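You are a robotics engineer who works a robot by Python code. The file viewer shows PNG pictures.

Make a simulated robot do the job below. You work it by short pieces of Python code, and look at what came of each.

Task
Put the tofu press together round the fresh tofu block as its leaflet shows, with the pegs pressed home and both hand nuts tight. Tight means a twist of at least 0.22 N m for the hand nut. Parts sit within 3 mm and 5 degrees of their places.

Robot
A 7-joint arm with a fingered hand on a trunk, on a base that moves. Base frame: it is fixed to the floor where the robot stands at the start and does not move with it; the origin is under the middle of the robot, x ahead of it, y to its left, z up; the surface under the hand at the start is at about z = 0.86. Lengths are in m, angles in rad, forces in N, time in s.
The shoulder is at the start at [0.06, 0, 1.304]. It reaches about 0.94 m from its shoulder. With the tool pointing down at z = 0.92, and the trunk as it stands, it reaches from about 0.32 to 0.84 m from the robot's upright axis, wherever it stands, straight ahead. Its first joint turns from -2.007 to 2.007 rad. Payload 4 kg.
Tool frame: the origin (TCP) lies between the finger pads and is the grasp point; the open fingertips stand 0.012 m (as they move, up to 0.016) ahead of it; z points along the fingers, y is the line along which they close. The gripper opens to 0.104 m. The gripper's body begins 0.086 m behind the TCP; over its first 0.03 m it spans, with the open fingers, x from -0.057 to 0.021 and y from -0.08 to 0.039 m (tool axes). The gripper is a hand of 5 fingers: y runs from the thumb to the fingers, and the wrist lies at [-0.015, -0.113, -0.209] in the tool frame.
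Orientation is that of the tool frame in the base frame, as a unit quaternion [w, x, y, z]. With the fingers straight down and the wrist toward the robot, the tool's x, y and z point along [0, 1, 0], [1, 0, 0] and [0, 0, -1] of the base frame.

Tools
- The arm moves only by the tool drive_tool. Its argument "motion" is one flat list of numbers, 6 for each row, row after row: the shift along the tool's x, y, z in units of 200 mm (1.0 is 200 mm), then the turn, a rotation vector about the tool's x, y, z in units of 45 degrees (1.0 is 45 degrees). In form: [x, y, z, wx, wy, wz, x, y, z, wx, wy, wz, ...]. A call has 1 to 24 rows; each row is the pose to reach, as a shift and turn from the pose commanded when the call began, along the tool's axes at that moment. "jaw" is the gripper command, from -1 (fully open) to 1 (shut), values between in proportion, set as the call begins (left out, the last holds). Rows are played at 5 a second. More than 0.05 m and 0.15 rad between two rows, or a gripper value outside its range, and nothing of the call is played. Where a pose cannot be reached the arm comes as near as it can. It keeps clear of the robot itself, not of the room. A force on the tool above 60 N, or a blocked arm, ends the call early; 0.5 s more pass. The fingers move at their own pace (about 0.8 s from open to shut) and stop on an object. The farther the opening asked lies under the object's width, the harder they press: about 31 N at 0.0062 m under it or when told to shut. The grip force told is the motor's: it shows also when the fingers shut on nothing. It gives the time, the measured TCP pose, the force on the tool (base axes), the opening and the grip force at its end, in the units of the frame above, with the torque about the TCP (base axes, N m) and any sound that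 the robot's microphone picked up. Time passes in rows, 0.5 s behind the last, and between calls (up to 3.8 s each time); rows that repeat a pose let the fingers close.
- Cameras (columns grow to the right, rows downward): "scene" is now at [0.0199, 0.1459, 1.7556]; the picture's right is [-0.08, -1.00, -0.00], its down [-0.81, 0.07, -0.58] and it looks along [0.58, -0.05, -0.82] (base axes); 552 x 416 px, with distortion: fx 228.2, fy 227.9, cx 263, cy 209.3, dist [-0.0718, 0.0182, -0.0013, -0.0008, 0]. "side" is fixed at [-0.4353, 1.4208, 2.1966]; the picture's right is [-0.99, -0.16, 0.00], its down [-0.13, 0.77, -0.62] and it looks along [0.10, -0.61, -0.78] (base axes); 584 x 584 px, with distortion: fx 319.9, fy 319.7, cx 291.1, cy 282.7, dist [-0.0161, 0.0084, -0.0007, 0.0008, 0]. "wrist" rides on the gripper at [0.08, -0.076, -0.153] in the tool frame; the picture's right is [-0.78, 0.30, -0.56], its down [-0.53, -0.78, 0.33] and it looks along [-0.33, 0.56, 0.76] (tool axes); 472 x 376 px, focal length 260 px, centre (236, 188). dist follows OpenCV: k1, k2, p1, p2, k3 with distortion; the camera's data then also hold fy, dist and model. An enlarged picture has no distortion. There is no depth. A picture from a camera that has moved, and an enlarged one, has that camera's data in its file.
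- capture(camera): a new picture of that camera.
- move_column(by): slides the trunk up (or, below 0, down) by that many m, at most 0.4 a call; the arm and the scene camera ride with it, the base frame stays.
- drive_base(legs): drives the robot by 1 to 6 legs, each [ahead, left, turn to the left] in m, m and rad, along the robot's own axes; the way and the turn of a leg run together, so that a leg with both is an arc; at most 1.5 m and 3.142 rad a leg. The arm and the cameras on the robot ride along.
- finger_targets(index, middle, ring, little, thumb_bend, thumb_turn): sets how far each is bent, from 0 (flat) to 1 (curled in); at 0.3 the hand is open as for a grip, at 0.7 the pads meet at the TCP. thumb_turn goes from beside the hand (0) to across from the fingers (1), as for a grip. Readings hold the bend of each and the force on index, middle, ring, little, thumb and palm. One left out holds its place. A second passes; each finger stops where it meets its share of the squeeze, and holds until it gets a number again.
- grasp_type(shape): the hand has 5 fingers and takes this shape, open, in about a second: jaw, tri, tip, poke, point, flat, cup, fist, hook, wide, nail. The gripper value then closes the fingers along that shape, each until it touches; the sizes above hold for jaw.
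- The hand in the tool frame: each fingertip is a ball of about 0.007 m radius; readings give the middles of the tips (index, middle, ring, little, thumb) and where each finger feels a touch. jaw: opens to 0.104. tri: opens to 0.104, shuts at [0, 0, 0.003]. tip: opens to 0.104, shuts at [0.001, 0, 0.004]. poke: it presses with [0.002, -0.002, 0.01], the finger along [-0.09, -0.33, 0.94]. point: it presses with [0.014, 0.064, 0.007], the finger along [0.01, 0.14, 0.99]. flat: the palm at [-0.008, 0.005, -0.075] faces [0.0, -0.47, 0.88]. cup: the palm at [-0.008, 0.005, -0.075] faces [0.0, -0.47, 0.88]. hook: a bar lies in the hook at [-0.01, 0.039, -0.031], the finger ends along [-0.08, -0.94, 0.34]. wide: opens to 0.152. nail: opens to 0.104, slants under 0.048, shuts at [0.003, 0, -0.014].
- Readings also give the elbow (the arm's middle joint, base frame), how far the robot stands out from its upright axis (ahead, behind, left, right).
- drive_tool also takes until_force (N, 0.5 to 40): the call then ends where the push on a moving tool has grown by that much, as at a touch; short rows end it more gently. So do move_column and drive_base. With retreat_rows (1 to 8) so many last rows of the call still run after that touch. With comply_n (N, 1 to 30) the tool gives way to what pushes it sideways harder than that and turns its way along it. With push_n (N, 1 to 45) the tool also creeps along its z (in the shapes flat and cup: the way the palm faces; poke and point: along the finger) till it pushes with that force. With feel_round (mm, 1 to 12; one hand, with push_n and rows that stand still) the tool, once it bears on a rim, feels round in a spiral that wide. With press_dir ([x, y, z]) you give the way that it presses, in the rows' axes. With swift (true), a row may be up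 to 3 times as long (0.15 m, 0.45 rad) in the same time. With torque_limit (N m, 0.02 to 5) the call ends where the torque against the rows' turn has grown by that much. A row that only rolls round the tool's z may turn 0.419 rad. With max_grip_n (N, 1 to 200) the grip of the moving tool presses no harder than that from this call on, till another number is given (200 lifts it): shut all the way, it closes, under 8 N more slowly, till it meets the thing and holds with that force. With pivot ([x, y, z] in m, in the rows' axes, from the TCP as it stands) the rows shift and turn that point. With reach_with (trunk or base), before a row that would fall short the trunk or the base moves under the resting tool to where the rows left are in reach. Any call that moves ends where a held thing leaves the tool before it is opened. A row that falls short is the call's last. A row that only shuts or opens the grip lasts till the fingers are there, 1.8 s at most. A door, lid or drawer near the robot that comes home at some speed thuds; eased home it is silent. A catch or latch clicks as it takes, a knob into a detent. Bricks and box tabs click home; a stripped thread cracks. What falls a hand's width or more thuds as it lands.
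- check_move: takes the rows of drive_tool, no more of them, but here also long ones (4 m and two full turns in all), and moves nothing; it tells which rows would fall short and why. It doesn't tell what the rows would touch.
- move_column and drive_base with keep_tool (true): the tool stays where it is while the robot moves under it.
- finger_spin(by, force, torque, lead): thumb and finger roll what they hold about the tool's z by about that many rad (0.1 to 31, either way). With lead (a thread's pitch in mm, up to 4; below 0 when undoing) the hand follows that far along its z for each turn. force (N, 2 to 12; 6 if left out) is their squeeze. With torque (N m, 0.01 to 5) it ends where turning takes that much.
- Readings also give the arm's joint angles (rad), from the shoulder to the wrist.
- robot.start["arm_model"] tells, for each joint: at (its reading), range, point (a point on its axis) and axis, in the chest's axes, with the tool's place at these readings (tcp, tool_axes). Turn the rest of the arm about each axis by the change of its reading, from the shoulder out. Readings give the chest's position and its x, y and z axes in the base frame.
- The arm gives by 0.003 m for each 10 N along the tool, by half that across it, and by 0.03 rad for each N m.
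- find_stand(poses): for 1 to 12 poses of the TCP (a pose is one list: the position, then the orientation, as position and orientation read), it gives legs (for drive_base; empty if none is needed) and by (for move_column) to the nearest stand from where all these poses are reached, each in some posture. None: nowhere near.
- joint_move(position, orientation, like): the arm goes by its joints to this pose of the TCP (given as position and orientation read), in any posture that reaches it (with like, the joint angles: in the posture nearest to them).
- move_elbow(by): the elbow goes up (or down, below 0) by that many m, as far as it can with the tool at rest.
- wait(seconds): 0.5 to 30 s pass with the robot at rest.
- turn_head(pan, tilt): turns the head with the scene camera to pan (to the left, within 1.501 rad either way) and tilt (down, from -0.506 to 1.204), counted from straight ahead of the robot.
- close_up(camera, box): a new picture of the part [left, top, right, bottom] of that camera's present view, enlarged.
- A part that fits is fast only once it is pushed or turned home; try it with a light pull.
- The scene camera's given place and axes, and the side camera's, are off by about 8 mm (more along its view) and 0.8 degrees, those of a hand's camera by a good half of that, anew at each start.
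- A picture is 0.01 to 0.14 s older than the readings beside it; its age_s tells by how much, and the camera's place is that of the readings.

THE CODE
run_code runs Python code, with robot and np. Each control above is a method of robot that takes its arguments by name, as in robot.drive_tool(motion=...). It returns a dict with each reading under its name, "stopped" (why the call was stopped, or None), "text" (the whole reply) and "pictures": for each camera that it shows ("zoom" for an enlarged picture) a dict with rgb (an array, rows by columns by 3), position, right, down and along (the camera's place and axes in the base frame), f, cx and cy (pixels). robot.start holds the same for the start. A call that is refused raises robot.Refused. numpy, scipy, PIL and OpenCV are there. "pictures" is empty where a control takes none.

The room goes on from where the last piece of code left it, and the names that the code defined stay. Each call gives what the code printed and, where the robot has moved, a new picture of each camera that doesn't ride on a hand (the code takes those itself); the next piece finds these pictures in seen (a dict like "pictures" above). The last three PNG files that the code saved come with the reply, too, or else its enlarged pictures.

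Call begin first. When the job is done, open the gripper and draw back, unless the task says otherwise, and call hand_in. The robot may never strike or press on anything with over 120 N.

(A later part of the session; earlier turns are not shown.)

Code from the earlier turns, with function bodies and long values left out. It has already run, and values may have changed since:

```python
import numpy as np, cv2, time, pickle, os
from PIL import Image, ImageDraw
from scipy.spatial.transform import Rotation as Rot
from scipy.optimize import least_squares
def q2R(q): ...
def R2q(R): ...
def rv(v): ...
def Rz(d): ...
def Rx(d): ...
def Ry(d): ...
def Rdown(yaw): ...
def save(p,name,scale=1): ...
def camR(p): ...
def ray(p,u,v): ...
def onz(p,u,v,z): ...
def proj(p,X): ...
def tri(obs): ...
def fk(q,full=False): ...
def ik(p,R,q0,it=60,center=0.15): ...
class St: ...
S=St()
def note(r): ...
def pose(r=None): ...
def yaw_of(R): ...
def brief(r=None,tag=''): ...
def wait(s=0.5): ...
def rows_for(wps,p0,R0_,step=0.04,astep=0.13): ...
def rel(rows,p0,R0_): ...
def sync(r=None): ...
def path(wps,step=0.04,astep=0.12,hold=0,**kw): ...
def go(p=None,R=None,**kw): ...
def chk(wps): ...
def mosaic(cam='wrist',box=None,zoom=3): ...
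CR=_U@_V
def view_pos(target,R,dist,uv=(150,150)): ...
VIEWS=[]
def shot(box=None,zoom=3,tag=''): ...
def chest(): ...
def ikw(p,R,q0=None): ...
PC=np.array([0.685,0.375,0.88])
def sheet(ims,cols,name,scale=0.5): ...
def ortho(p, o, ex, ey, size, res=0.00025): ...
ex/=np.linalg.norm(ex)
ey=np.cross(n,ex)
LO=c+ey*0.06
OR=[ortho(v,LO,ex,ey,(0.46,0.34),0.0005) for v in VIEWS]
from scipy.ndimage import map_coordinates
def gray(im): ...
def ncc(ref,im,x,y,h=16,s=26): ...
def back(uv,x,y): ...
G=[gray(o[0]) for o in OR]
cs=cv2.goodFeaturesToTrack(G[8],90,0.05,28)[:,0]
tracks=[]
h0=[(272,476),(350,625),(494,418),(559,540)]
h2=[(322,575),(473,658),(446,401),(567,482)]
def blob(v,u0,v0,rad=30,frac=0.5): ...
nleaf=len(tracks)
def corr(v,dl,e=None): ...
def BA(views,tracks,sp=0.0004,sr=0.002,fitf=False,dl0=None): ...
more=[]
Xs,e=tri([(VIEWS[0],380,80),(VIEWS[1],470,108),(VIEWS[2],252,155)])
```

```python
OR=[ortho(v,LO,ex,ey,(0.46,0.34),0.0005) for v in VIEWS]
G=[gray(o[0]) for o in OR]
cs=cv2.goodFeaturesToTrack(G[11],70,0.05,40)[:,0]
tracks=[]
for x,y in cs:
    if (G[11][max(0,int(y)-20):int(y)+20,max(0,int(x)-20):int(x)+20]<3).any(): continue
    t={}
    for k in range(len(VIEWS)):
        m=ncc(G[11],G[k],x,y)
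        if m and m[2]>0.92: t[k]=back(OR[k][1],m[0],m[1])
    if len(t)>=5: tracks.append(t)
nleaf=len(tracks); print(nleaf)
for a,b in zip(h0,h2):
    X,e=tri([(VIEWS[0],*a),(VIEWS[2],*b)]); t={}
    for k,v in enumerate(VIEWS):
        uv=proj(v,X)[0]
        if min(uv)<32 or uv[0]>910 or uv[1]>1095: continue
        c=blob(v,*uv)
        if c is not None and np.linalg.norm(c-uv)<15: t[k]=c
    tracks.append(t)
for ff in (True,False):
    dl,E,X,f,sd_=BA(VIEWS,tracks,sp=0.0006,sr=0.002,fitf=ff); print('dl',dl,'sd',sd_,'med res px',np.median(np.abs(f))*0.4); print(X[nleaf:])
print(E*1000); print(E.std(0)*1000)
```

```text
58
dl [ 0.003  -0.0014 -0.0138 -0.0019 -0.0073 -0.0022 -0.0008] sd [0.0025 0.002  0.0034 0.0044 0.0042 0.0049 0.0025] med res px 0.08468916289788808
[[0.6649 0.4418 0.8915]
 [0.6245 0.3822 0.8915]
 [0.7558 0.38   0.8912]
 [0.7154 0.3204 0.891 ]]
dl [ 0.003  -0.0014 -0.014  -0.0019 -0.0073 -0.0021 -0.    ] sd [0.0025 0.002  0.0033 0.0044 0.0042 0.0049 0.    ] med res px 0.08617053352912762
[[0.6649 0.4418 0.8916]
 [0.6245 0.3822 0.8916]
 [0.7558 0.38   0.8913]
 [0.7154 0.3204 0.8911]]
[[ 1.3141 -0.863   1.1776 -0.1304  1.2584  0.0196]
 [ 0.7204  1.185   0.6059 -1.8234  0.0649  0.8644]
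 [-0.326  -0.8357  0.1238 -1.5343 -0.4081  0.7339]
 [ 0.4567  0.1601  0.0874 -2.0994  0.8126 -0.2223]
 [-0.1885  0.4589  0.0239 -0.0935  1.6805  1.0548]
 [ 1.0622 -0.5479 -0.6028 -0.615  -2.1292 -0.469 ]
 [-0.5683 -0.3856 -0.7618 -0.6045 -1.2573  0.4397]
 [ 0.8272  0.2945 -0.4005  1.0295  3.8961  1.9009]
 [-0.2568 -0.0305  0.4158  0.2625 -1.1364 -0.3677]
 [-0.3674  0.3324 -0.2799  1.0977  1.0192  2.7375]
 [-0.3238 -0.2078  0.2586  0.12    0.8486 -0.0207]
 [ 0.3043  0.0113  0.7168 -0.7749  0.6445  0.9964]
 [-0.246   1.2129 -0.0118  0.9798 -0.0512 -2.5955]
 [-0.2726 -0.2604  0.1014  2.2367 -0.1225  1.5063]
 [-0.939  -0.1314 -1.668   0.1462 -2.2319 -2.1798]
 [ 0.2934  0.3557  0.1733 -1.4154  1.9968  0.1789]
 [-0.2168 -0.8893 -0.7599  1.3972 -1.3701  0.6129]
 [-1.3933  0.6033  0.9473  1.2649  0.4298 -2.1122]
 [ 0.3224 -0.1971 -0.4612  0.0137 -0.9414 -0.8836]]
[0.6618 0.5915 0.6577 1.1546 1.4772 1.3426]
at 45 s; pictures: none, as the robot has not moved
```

```python
DL=dl[:6].copy()
CV=[corr(v,DL,E[k]) for k,v in enumerate(VIEWS)]
LEAF=X[:nleaf].copy(); H4=X[nleaf:].copy()
PCEN=H4.mean(0); u_=(H4[0]-H4[1])+(H4[2]-H4[3]); PYAW=np.degrees(np.arctan2(u_[1],u_[0])); print(PCEN,PYAW,np.linalg.norm(H4[0]-H4[1]),np.linalg.norm(H4[0]-H4[2]))
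PR=Rz(PYAW)
def P2W(a): return PCEN+np.array(a,float)@PR.T
def W2P(a): return (np.array(a,float)-PCEN)@PR
def grid(im,size,res,step=0.01,o=(0,0)):
    im=Image.fromarray(im); d=ImageDraw.Draw(im,'RGBA'); W,H=im.size
    for a in np.arange(np.ceil((o[0]-size[0]/2)/step),np.floor((o[0]+size[0]/2)/step)+1)*step:
        x=(a-o[0])/res+(W-1)/2; d.line([(x,0),(x,H)],fill=(0,255,255,50)); d.text((x+2,2),'%d'%round(a*1000),fill=(255,255,0,255))
    for b in np.arange(np.ceil((o[1]-size[1]/2)/step),np.floor((o[1]+size[1]/2)/step)+1)*step:
        y=-(b-o[1])/res+(H-1)/2; d.line([(0,y),(W,y)],fill=(0,255,255,50)); d.text((2,y+2),'%d'%round(b*1000),fill=(255,255,0,255))
    return np.array(im)
ims=[ortho(v,PCEN,PR[:,0],PR[:,1],(0.32,0.2),0.0002)[0] for v in CV]
med=np.median(np.array([ims[k] for k in (0,2,3,4,5,6,9,14,15,16,10)]),0).astype(np.uint8)
save(grid(med,(0.32,0.2),0.0002),'a.png')
# true pose minus commanded pose
for k,v in enumerate(VIEWS): print(k,((v['tcp'][0]+E[k,:3]-v['cmd'][0])*1000).round(1),(Rot.from_matrix(rv(E[k,3:])@camR(v)@CR.T@v['cmd'][1].T).as_rotvec()*1000).round(1))
```

```text
[0.6902 0.3811 0.8914] 55.85410696208535 0.07193268923690782 0.10991462164417491
0 [4.4 0.8 2.6] [-0.2  2.5 -4.3]
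1 [ 2.2  1.6 -0.2] [-3.2  1.2  1. ]
2 [ 1.  -2.1  0.9] [-5.  -5.4 -0.1]
3 [ 0.2 -1.4  1. ] [-6.2 -3.8  1.5]
4 [-2.3 -0.2  0.6] [-1.9  1.2 -1.1]
5 [ 1.6 -0.7  0.3] [ 0.4 -2.2  0.2]
6 [ 0.4 -2.1 -0.8] [ 2.4 -2.   0.5]
7 [-0.6 -0.6  0.9] [4.1 1.9 3.1]
8 [ 0.4 -0.3  0.8] [-2.6 -1.1 -4.8]
9 [ 1.   1.9 -0.1] [ 1.2  4.  -4.5]
10 [ 1.9 -0.1  1.8] [-1.7 -0.6  0.7]
11 [-1.  -2.3  3.7] [-1.7  1.6  1.4]
12 [-1.1 -0.5  4. ] [-2.7 -2.6  0.9]
13 [-2.2 -1.5 -0.2] [-1.9  1.3  2.6]
14 [-2.7  0.4 -0.8] [-1.2 -3.3  0.7]
15 [ 0.5 -0.2  0.2] [-1.7 -1.9  0.6]
16 [-0.2 -2.9  0.8] [-0.1 -3.7 -0.5]
17 [-1.5  0.4  2.9] [0.8 0.1 1.3]
18 [-1.8 -1.5 -2.6] [-3.5 -3.2 -1. ]
at 45 s; pictures: a.png
```

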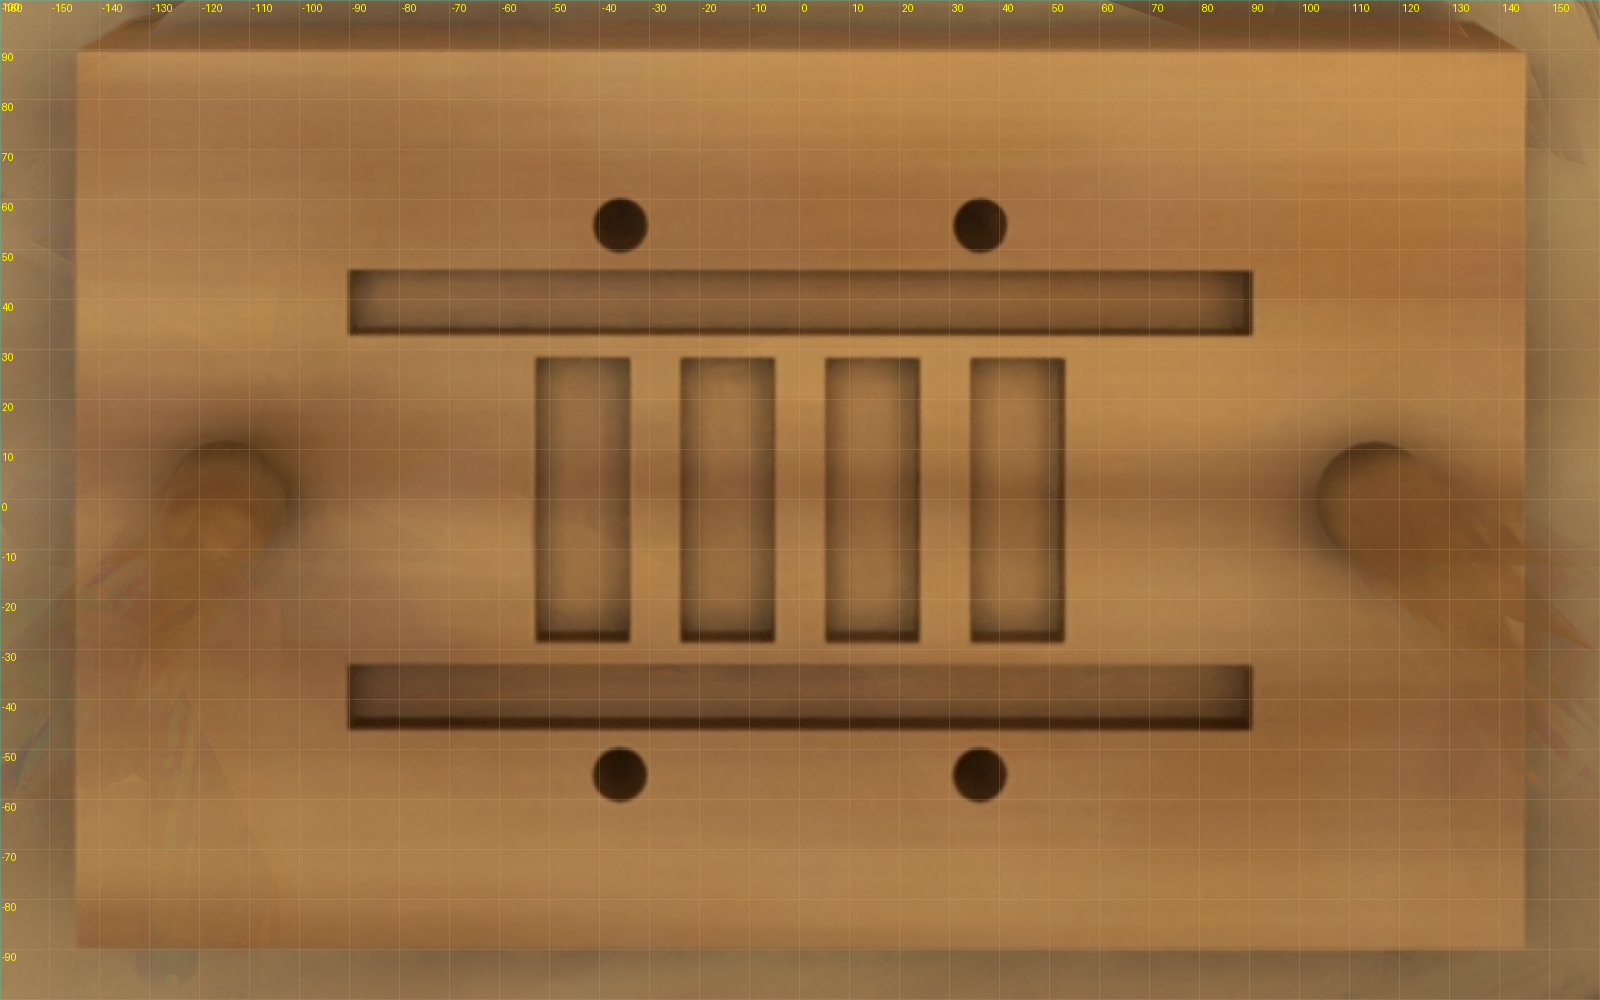

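```python
TC=np.array([0.60,-0.14,0.87])
more=[]
for tg,yaw,tx,ty,d,uv in [((0.62,-0.02),-14,0,0,0.45,(140,190)),((0.62,-0.02),-14,20,12,0.45,(140,190)),((0.72,-0.15),-14,20,10,0.42,(140,190)),((0.66,-0.24),-14,20,12,0.42,(140,190)),((0.66,-0.22),-50,0,0,0.42,(140,190)),((0.48,-0.2),-30,20,12,0.42,(140,190)),((0.48,-0.2),-14,0,0,0.42,(140,190)),((0.66,-0.2),10,-5,10,0.45,(140,190))]:
    R=Rdown(yaw)@Rx(tx)@Ry(ty)
    p=view_pos([*tg,0.87],R,d,uv)
    q,e,mg=ikw(p,R); print(yaw,tx,ty,p,round(e,4),round(mg,2))
    more.append((p,R))
print(chk([([0.55,0.3,1.12],Rdown(-20))]+more))
```

```text
-14 0 0 [ 0.4987 -0.0506  1.1259] 0.0 0.65
-14 20 12 [ 0.5716 -0.1223  1.1314] 0.0 0.09
-14 20 10 [ 0.6779 -0.2419  1.1052] 0.1784 0.0
-14 20 12 [ 0.6149 -0.3388  1.1018] 0.2598 0.0
-50 0 0 [ 0.5506 -0.1839  1.0986] 0.0 0.82
-30 20 12 [ 0.4094 -0.2825  1.1018] 0.0 1.01
-14 0 0 [ 0.3703 -0.2351  1.0986] 0.0 0.18
10 -5 10 [ 0.5488 -0.3238  1.1012] 0.0 0.35
would fall short: row 4, 5 (row 4: joint 4 at its end (1 is at the shoulder); short by 0.022 m and 0.0 rad; another posture of the arm reaches the last pose; with reach_with the robot looks for a place from which the rows are in reach)
fingertips at the last pose, as now bent (base frame): [[0.604, -0.307, 1.106], [0.608, -0.324, 1.102], [0.611, -0.341, 1.103], [0.611, -0.359, 1.119], [0.49, -0.333, 1.095]]
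at 45 s; pictures: scene, side
```

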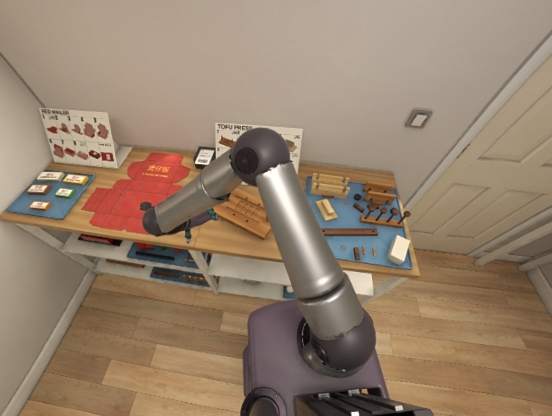

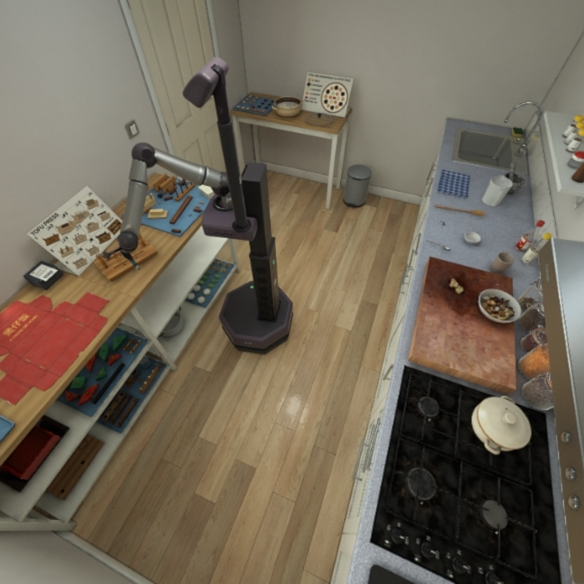

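```python
r=go([0.52,0.25,1.13],Rdown(-20)); brief()
r=note(robot.drive_base(legs=[[-0.03,-0.15,0.0]])); sync(); brief(); print(r['chest position'],r['chest axes'],r['robot x, y, heading'])
for p,R in more:
    q,e,mg=ikw(p,R); print(p,round(e,4),round(mg,2))
print(chk(more))
```

```text
p [0.5173 0.2503 1.1323] yaw -20.36 z [-0.0028  0.0005 -1.    ] F [-1.1, -0.7, -1.4] T [0.0, 0.0, 0.0] open 0.104 gf 0.1 ff [0.1, 0.0, 0.0, 0.0, 0.0, 0.1] stop None 
 p [0.4873 0.0983 1.1329] yaw -19.95 z [ 0.0007 -0.0044 -1.    ] F [0.0, -0.3, 0.4] T [0.01, 0.02, -0.01] open 0.104 gf 0.0 ff [0.0, 0.1, 0.0, 0.1, 0.0, 0.0] stop None 
[0.0101, 0.0524, 1.3033] [[1.0, -0.0042, -0.0012], [0.0042, 1.0, -0.0007], [0.0012, 0.0007, 1.0]] [0.0075, 0.0506, -0.003]
[ 0.4987 -0.0506  1.1259] 0.0 0.49
[ 0.5716 -0.1223  1.1314] 0.0 0.49
[ 0.6779 -0.2419  1.1052] 0.0005 0.0
[ 0.6149 -0.3388  1.1018] 0.0623 0.0
[ 0.5506 -0.1839  1.0986] 0.0 0.83
[ 0.4094 -0.2825  1.1018] 0.0 0.19
[ 0.3703 -0.2351  1.0986] 0.0 0.29
[ 0.5488 -0.3238  1.1012] 0.0 0.82
every row is in reach
fingertips at the last pose, as now bent (base frame): [[0.605, -0.308, 1.103], [0.61, -0.324, 1.099], [0.613, -0.341, 1.1], [0.612, -0.36, 1.115], [0.492, -0.334, 1.092]]
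at 49 s; pictures: scene, side
```

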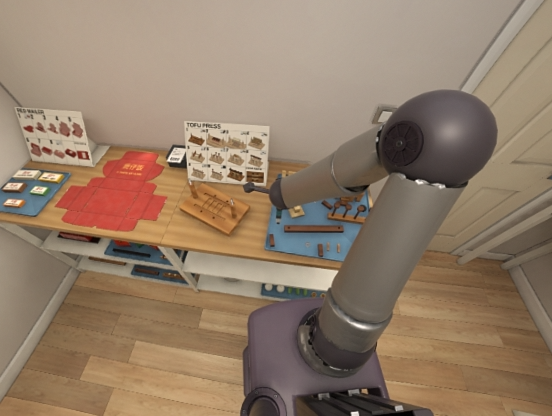

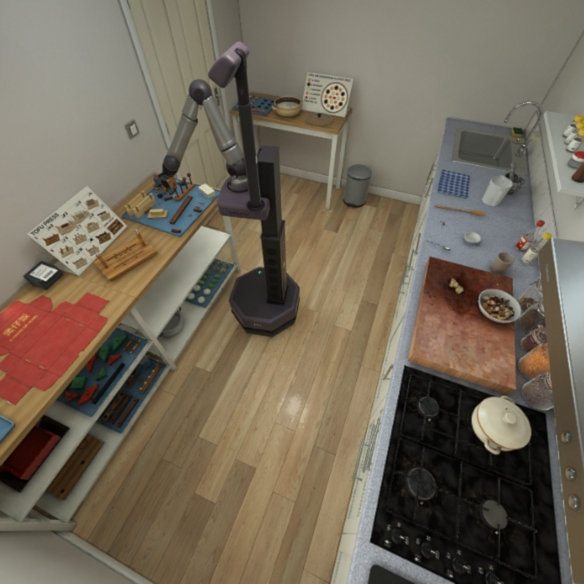

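```python
TV=[]
for i in range(8):
    r=go(*more[i],hold=2); brief(); print('   err',pose()[0]-S.cp,r['joint angles'],r['chest position'])
    if r['stopped']: break
    TV.append(shot(box=[0,0,314,376],zoom=3,tag='tray'))
sheet(TV,4,'a.png',0.42); save(TV[2],'b.png'); save(TV[5],'c.png')
```

```text
p [ 0.4968 -0.0512  1.1261] yaw -13.97 z [-0.004   0.0019 -1.    ] F [0.26, -0.06, 0.07] T [0.01, 0.04, -0.02] open 0.104 gf 0.0 ff [0.0, 0.1, 0.0, 0.0, 0.0, 0.1] stop None 
   err [-0.0019 -0.0006  0.0002] [0.627, 0.415, 0.398, 2.166, 1.098, -0.127, -1.206] [0.0102, 0.0527, 1.3045]
 p [ 0.573  -0.1232  1.1314] yaw -13.79 z [-0.275   0.2832 -0.9188] F [0.33, 0.04, 0.1] T [-0.02, -0.02, 0.03] open 0.104 gf 0.0 ff [0.0, 0.0, 0.0, 0.1, 0.0, 0.0] stop None 
   err [ 0.0014 -0.0009 -0.    ] [0.091, 0.766, -0.538, 1.525, 0.853, 0.833, -0.674] [0.009, 0.0519, 1.3045]
 p [ 0.6768 -0.2409  1.1029] yaw -13.73 z [-0.2856  0.2561 -0.9235] F [0.5, -0.3, 0.42] T [-0.02, -0.01, 0.0] open 0.104 gf 0.0 ff [0.1, 0.1, 0.0, 0.1, 0.0, 0.0] stop None 
   err [-0.0011  0.001  -0.0023] [0.342, 1.196, -0.548, 0.756, 0.834, 1.107, -0.511] [0.0117, 0.0513, 1.3036]
 p [ 0.6145 -0.3424  1.099 ] yaw -13.66 z [-0.2802  0.2864 -0.9162] F [-0.03, -0.37, -0.01] T [-0.02, 0.01, -0.03] open 0.104 gf 0.1 ff [0.1, 0.0, 0.1, 0.0, 0.1, 0.0] stop None 
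   err [-0.0004 -0.0036 -0.0028] [0.564, 1.234, -0.504, 0.67, 0.833, 1.192, -0.651] [0.012, 0.0499, 1.3029]
 p [ 0.5514 -0.1841  1.0999] yaw -50.12 z [-0.0026  0.0012 -1.    ] F [-0.28, -0.19, 0.34] T [-0.02, -0.01, 0.01] open 0.104 gf 0.0 ff [0.0, 0.0, 0.1, 0.0, 0.0, 0.0] stop None 
   err [ 0.0008 -0.0002  0.0013] [-0.208, 0.805, -0.771, 1.826, 0.984, 0.194, -0.291] [0.0108, 0.0517, 1.303]
 p [ 0.4105 -0.2846  1.1001] yaw -29.73 z [-0.1852  0.354  -0.9167] F [-0.41, -0.11, 0.11] T [0.0, -0.01, -0.02] open 0.104 gf 0.0 ff [0.0, 0.0, 0.1, 0.1, 0.0, 0.0] stop None 
   err [ 0.0011 -0.0021 -0.0017] [0.564, 0.724, -0.483, 1.7, 0.918, 0.771, -0.963] [0.0105, 0.0515, 1.3036]
 p [ 0.3707 -0.2354  1.0978] yaw -14.13 z [-0.0021  0.006  -1.    ] F [-0.05, 0.46, 0.23] T [0.0, -0.02, 0.01] open 0.104 gf 0.1 ff [0.0, 0.0, 0.0, 0.0, 0.0, 0.0] stop None 
   err [ 0.0004 -0.0003 -0.0008] [0.838, 0.492, -0.15, 2.147, 1.604, 0.476, -2.187] [0.01, 0.0517, 1.3035]
 p [ 0.5513 -0.3211  1.0994] yaw 10.00 z [ 0.0506  0.1883 -0.9808] F [0.16, -0.24, -0.07] T [-0.01, 0.01, 0.03] open 0.104 gf 0.0 ff [0.0, 0.1, 0.0, 0.0, 0.0, 0.1] stop None 
   err [ 0.0025  0.0027 -0.0018] [0.801, 0.983, -0.147, 1.22, 1.066, 0.993, -1.637] [0.0108, 0.051, 1.3035]
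at 64 s; pictures: scene, side, a.png, b.png, c.png
```

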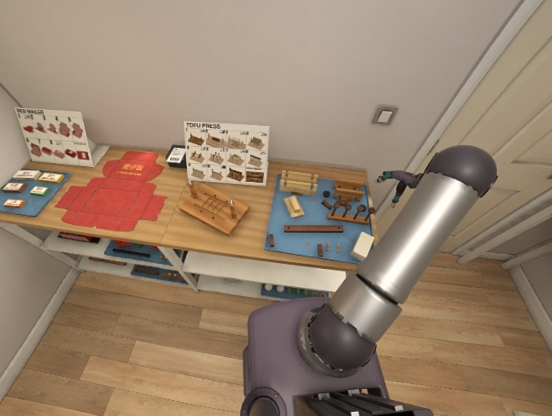

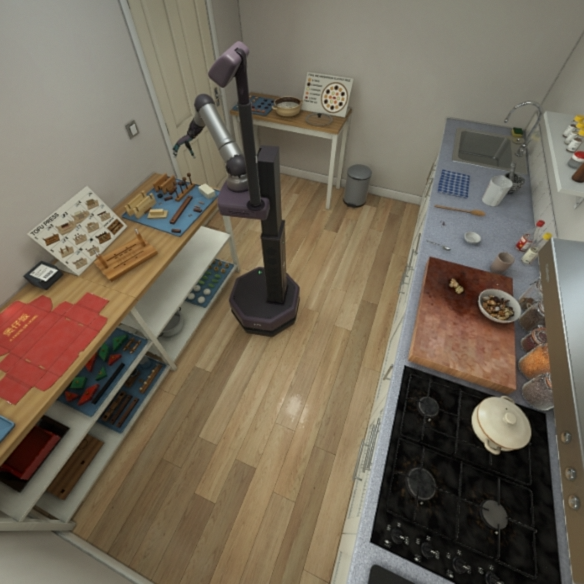

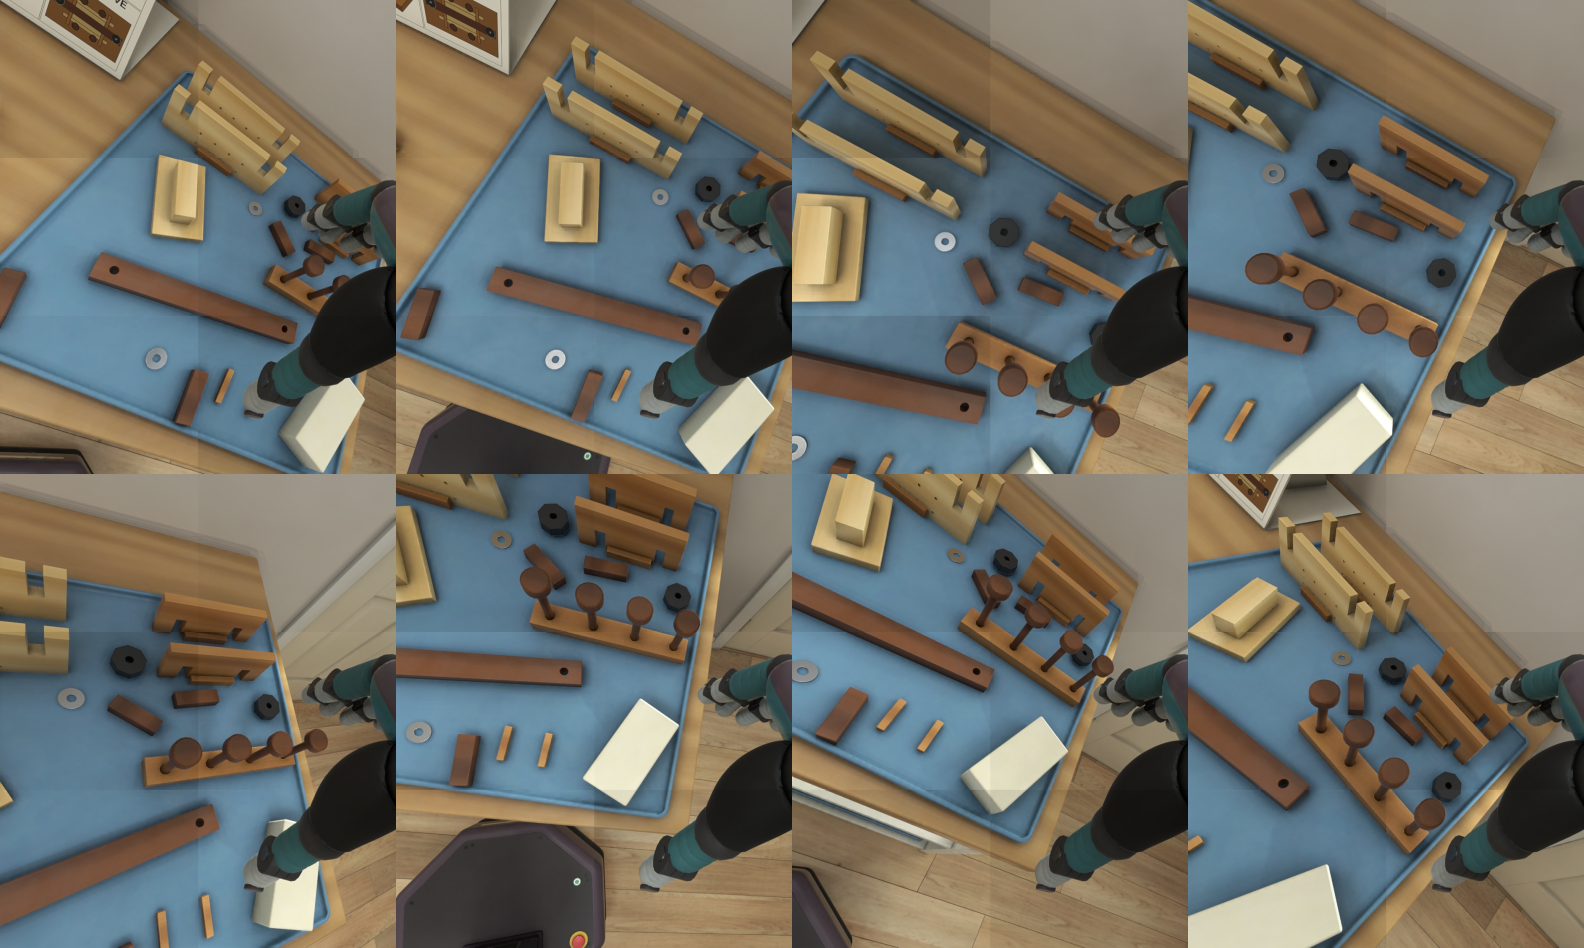

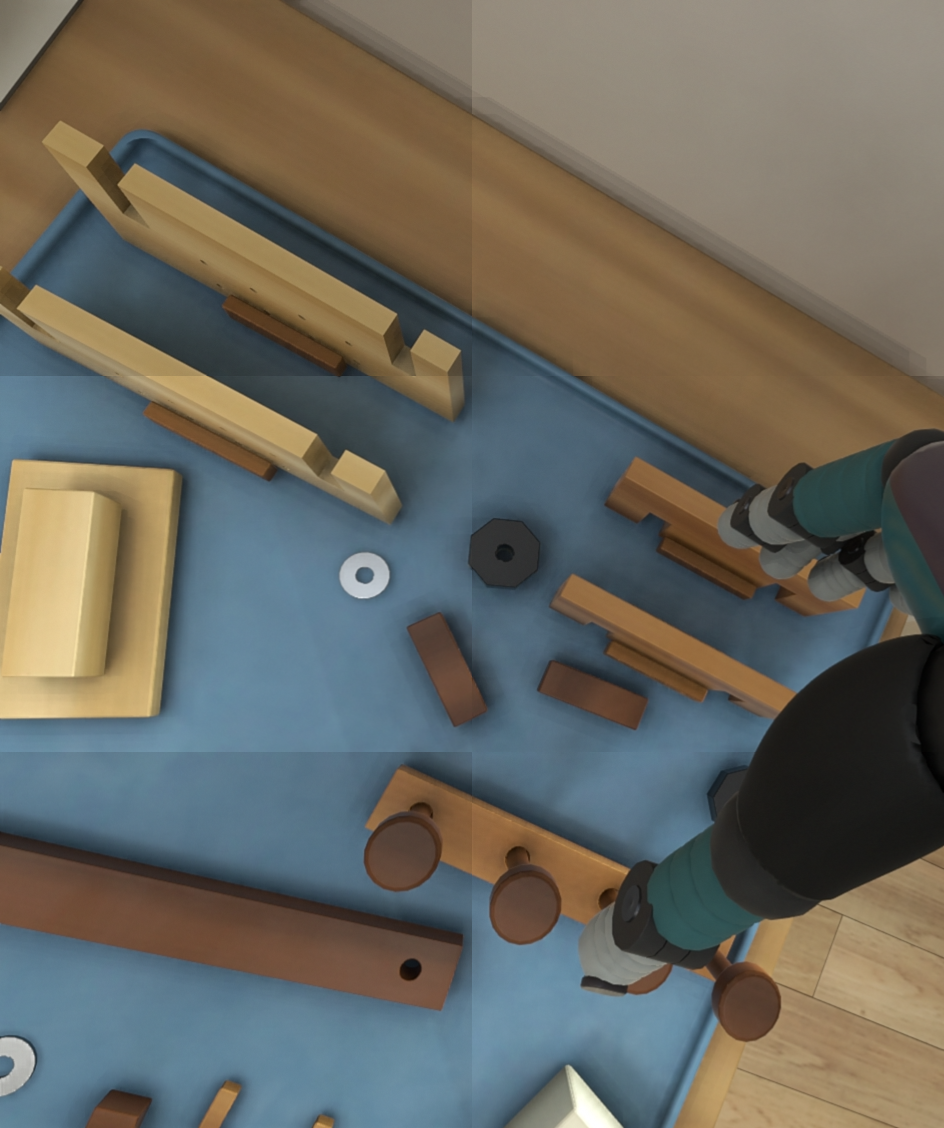

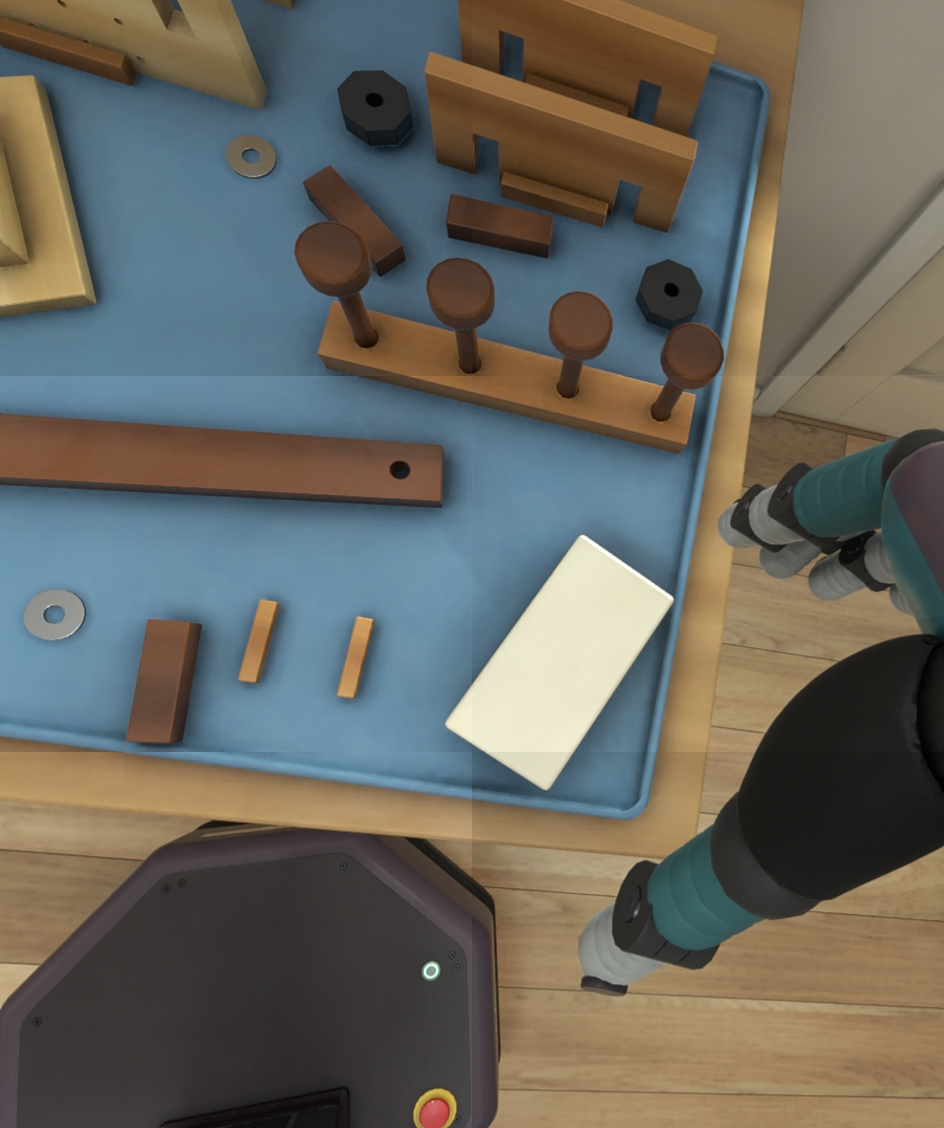

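```python
TC_=[corr(v,DL) for v in TV]
for n,a,b in [('slat3',(407,627),(304,181)),('slat3b',(455,726),(378,261)),('w2',(364,575),(250,156)),('nut1',(505,552),(374,99)),('beamhole',(410,969),(399,469)),('peg1',(402,852),(331,252)),('peg2',(525,908),(460,287)),('peg4',(749,1006),(692,351)),('w1',(5,1066),(54,614)),('endw',(572,575),(430,53)),('lw bottom',(391,524),(260,108)),('tofu',(569,1066),(582,536))]:
    print(n,*tri([(TC_[2],*a),(TC_[5],*b)]))
TYAW=-13.3; TR=Rz(TYAW-90)
TO=np.array([0.61,-0.13,0.862])
sheet([grid(ortho(TC_[k],[0.61,-0.13,0.876],[0,-1,0],[1,0,0],(0.6,0.6),0.0005)[0],(0.6,0.6),0.0005,0.05,(0.13,0.61)) for k in (1,)],1,'a.png',1)
sheet([grid(ortho(TC_[k],[0.61,-0.13,0.876],[0,-1,0],[1,0,0],(0.6,0.6),0.0005)[0],(0.6,0.6),0.0005,0.05,(0.13,0.61)) for k in (3,)],1,'b.png',1)
```

```text
slat3 [ 0.6872 -0.1448  0.8832] [0.0003 0.0003]
slat3b [ 0.6447 -0.1795  0.8829] [0.0001 0.0001]
w2 [ 0.7084 -0.116   0.8691] [0.0007 0.0007]
nut1 [ 0.7349 -0.1809  0.8875] [0.0006 0.0006]
beamhole [ 0.5318 -0.1876  0.8844] [0.0007 0.0007]
peg1 [ 0.6015 -0.1735  0.9684] [0.0005 0.0005]
peg2 [ 0.5882 -0.224   0.9692] [0.0005 0.0005]
peg4 [ 0.5625 -0.3241  0.9685] [0.0008 0.0008]
w1 [ 0.4687 -0.0336  0.8691] [0.0014 0.0014]
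endw [ 0.7251 -0.2133  0.9361] [0.0004 0.0004]
lw bottom [ 0.7373 -0.1212  0.8687] [0.001 0.001]
tofu [ 0.4944 -0.2761  0.878 ] [0.0016 0.0016]
at 64 s; pictures: a.png, b.png
```

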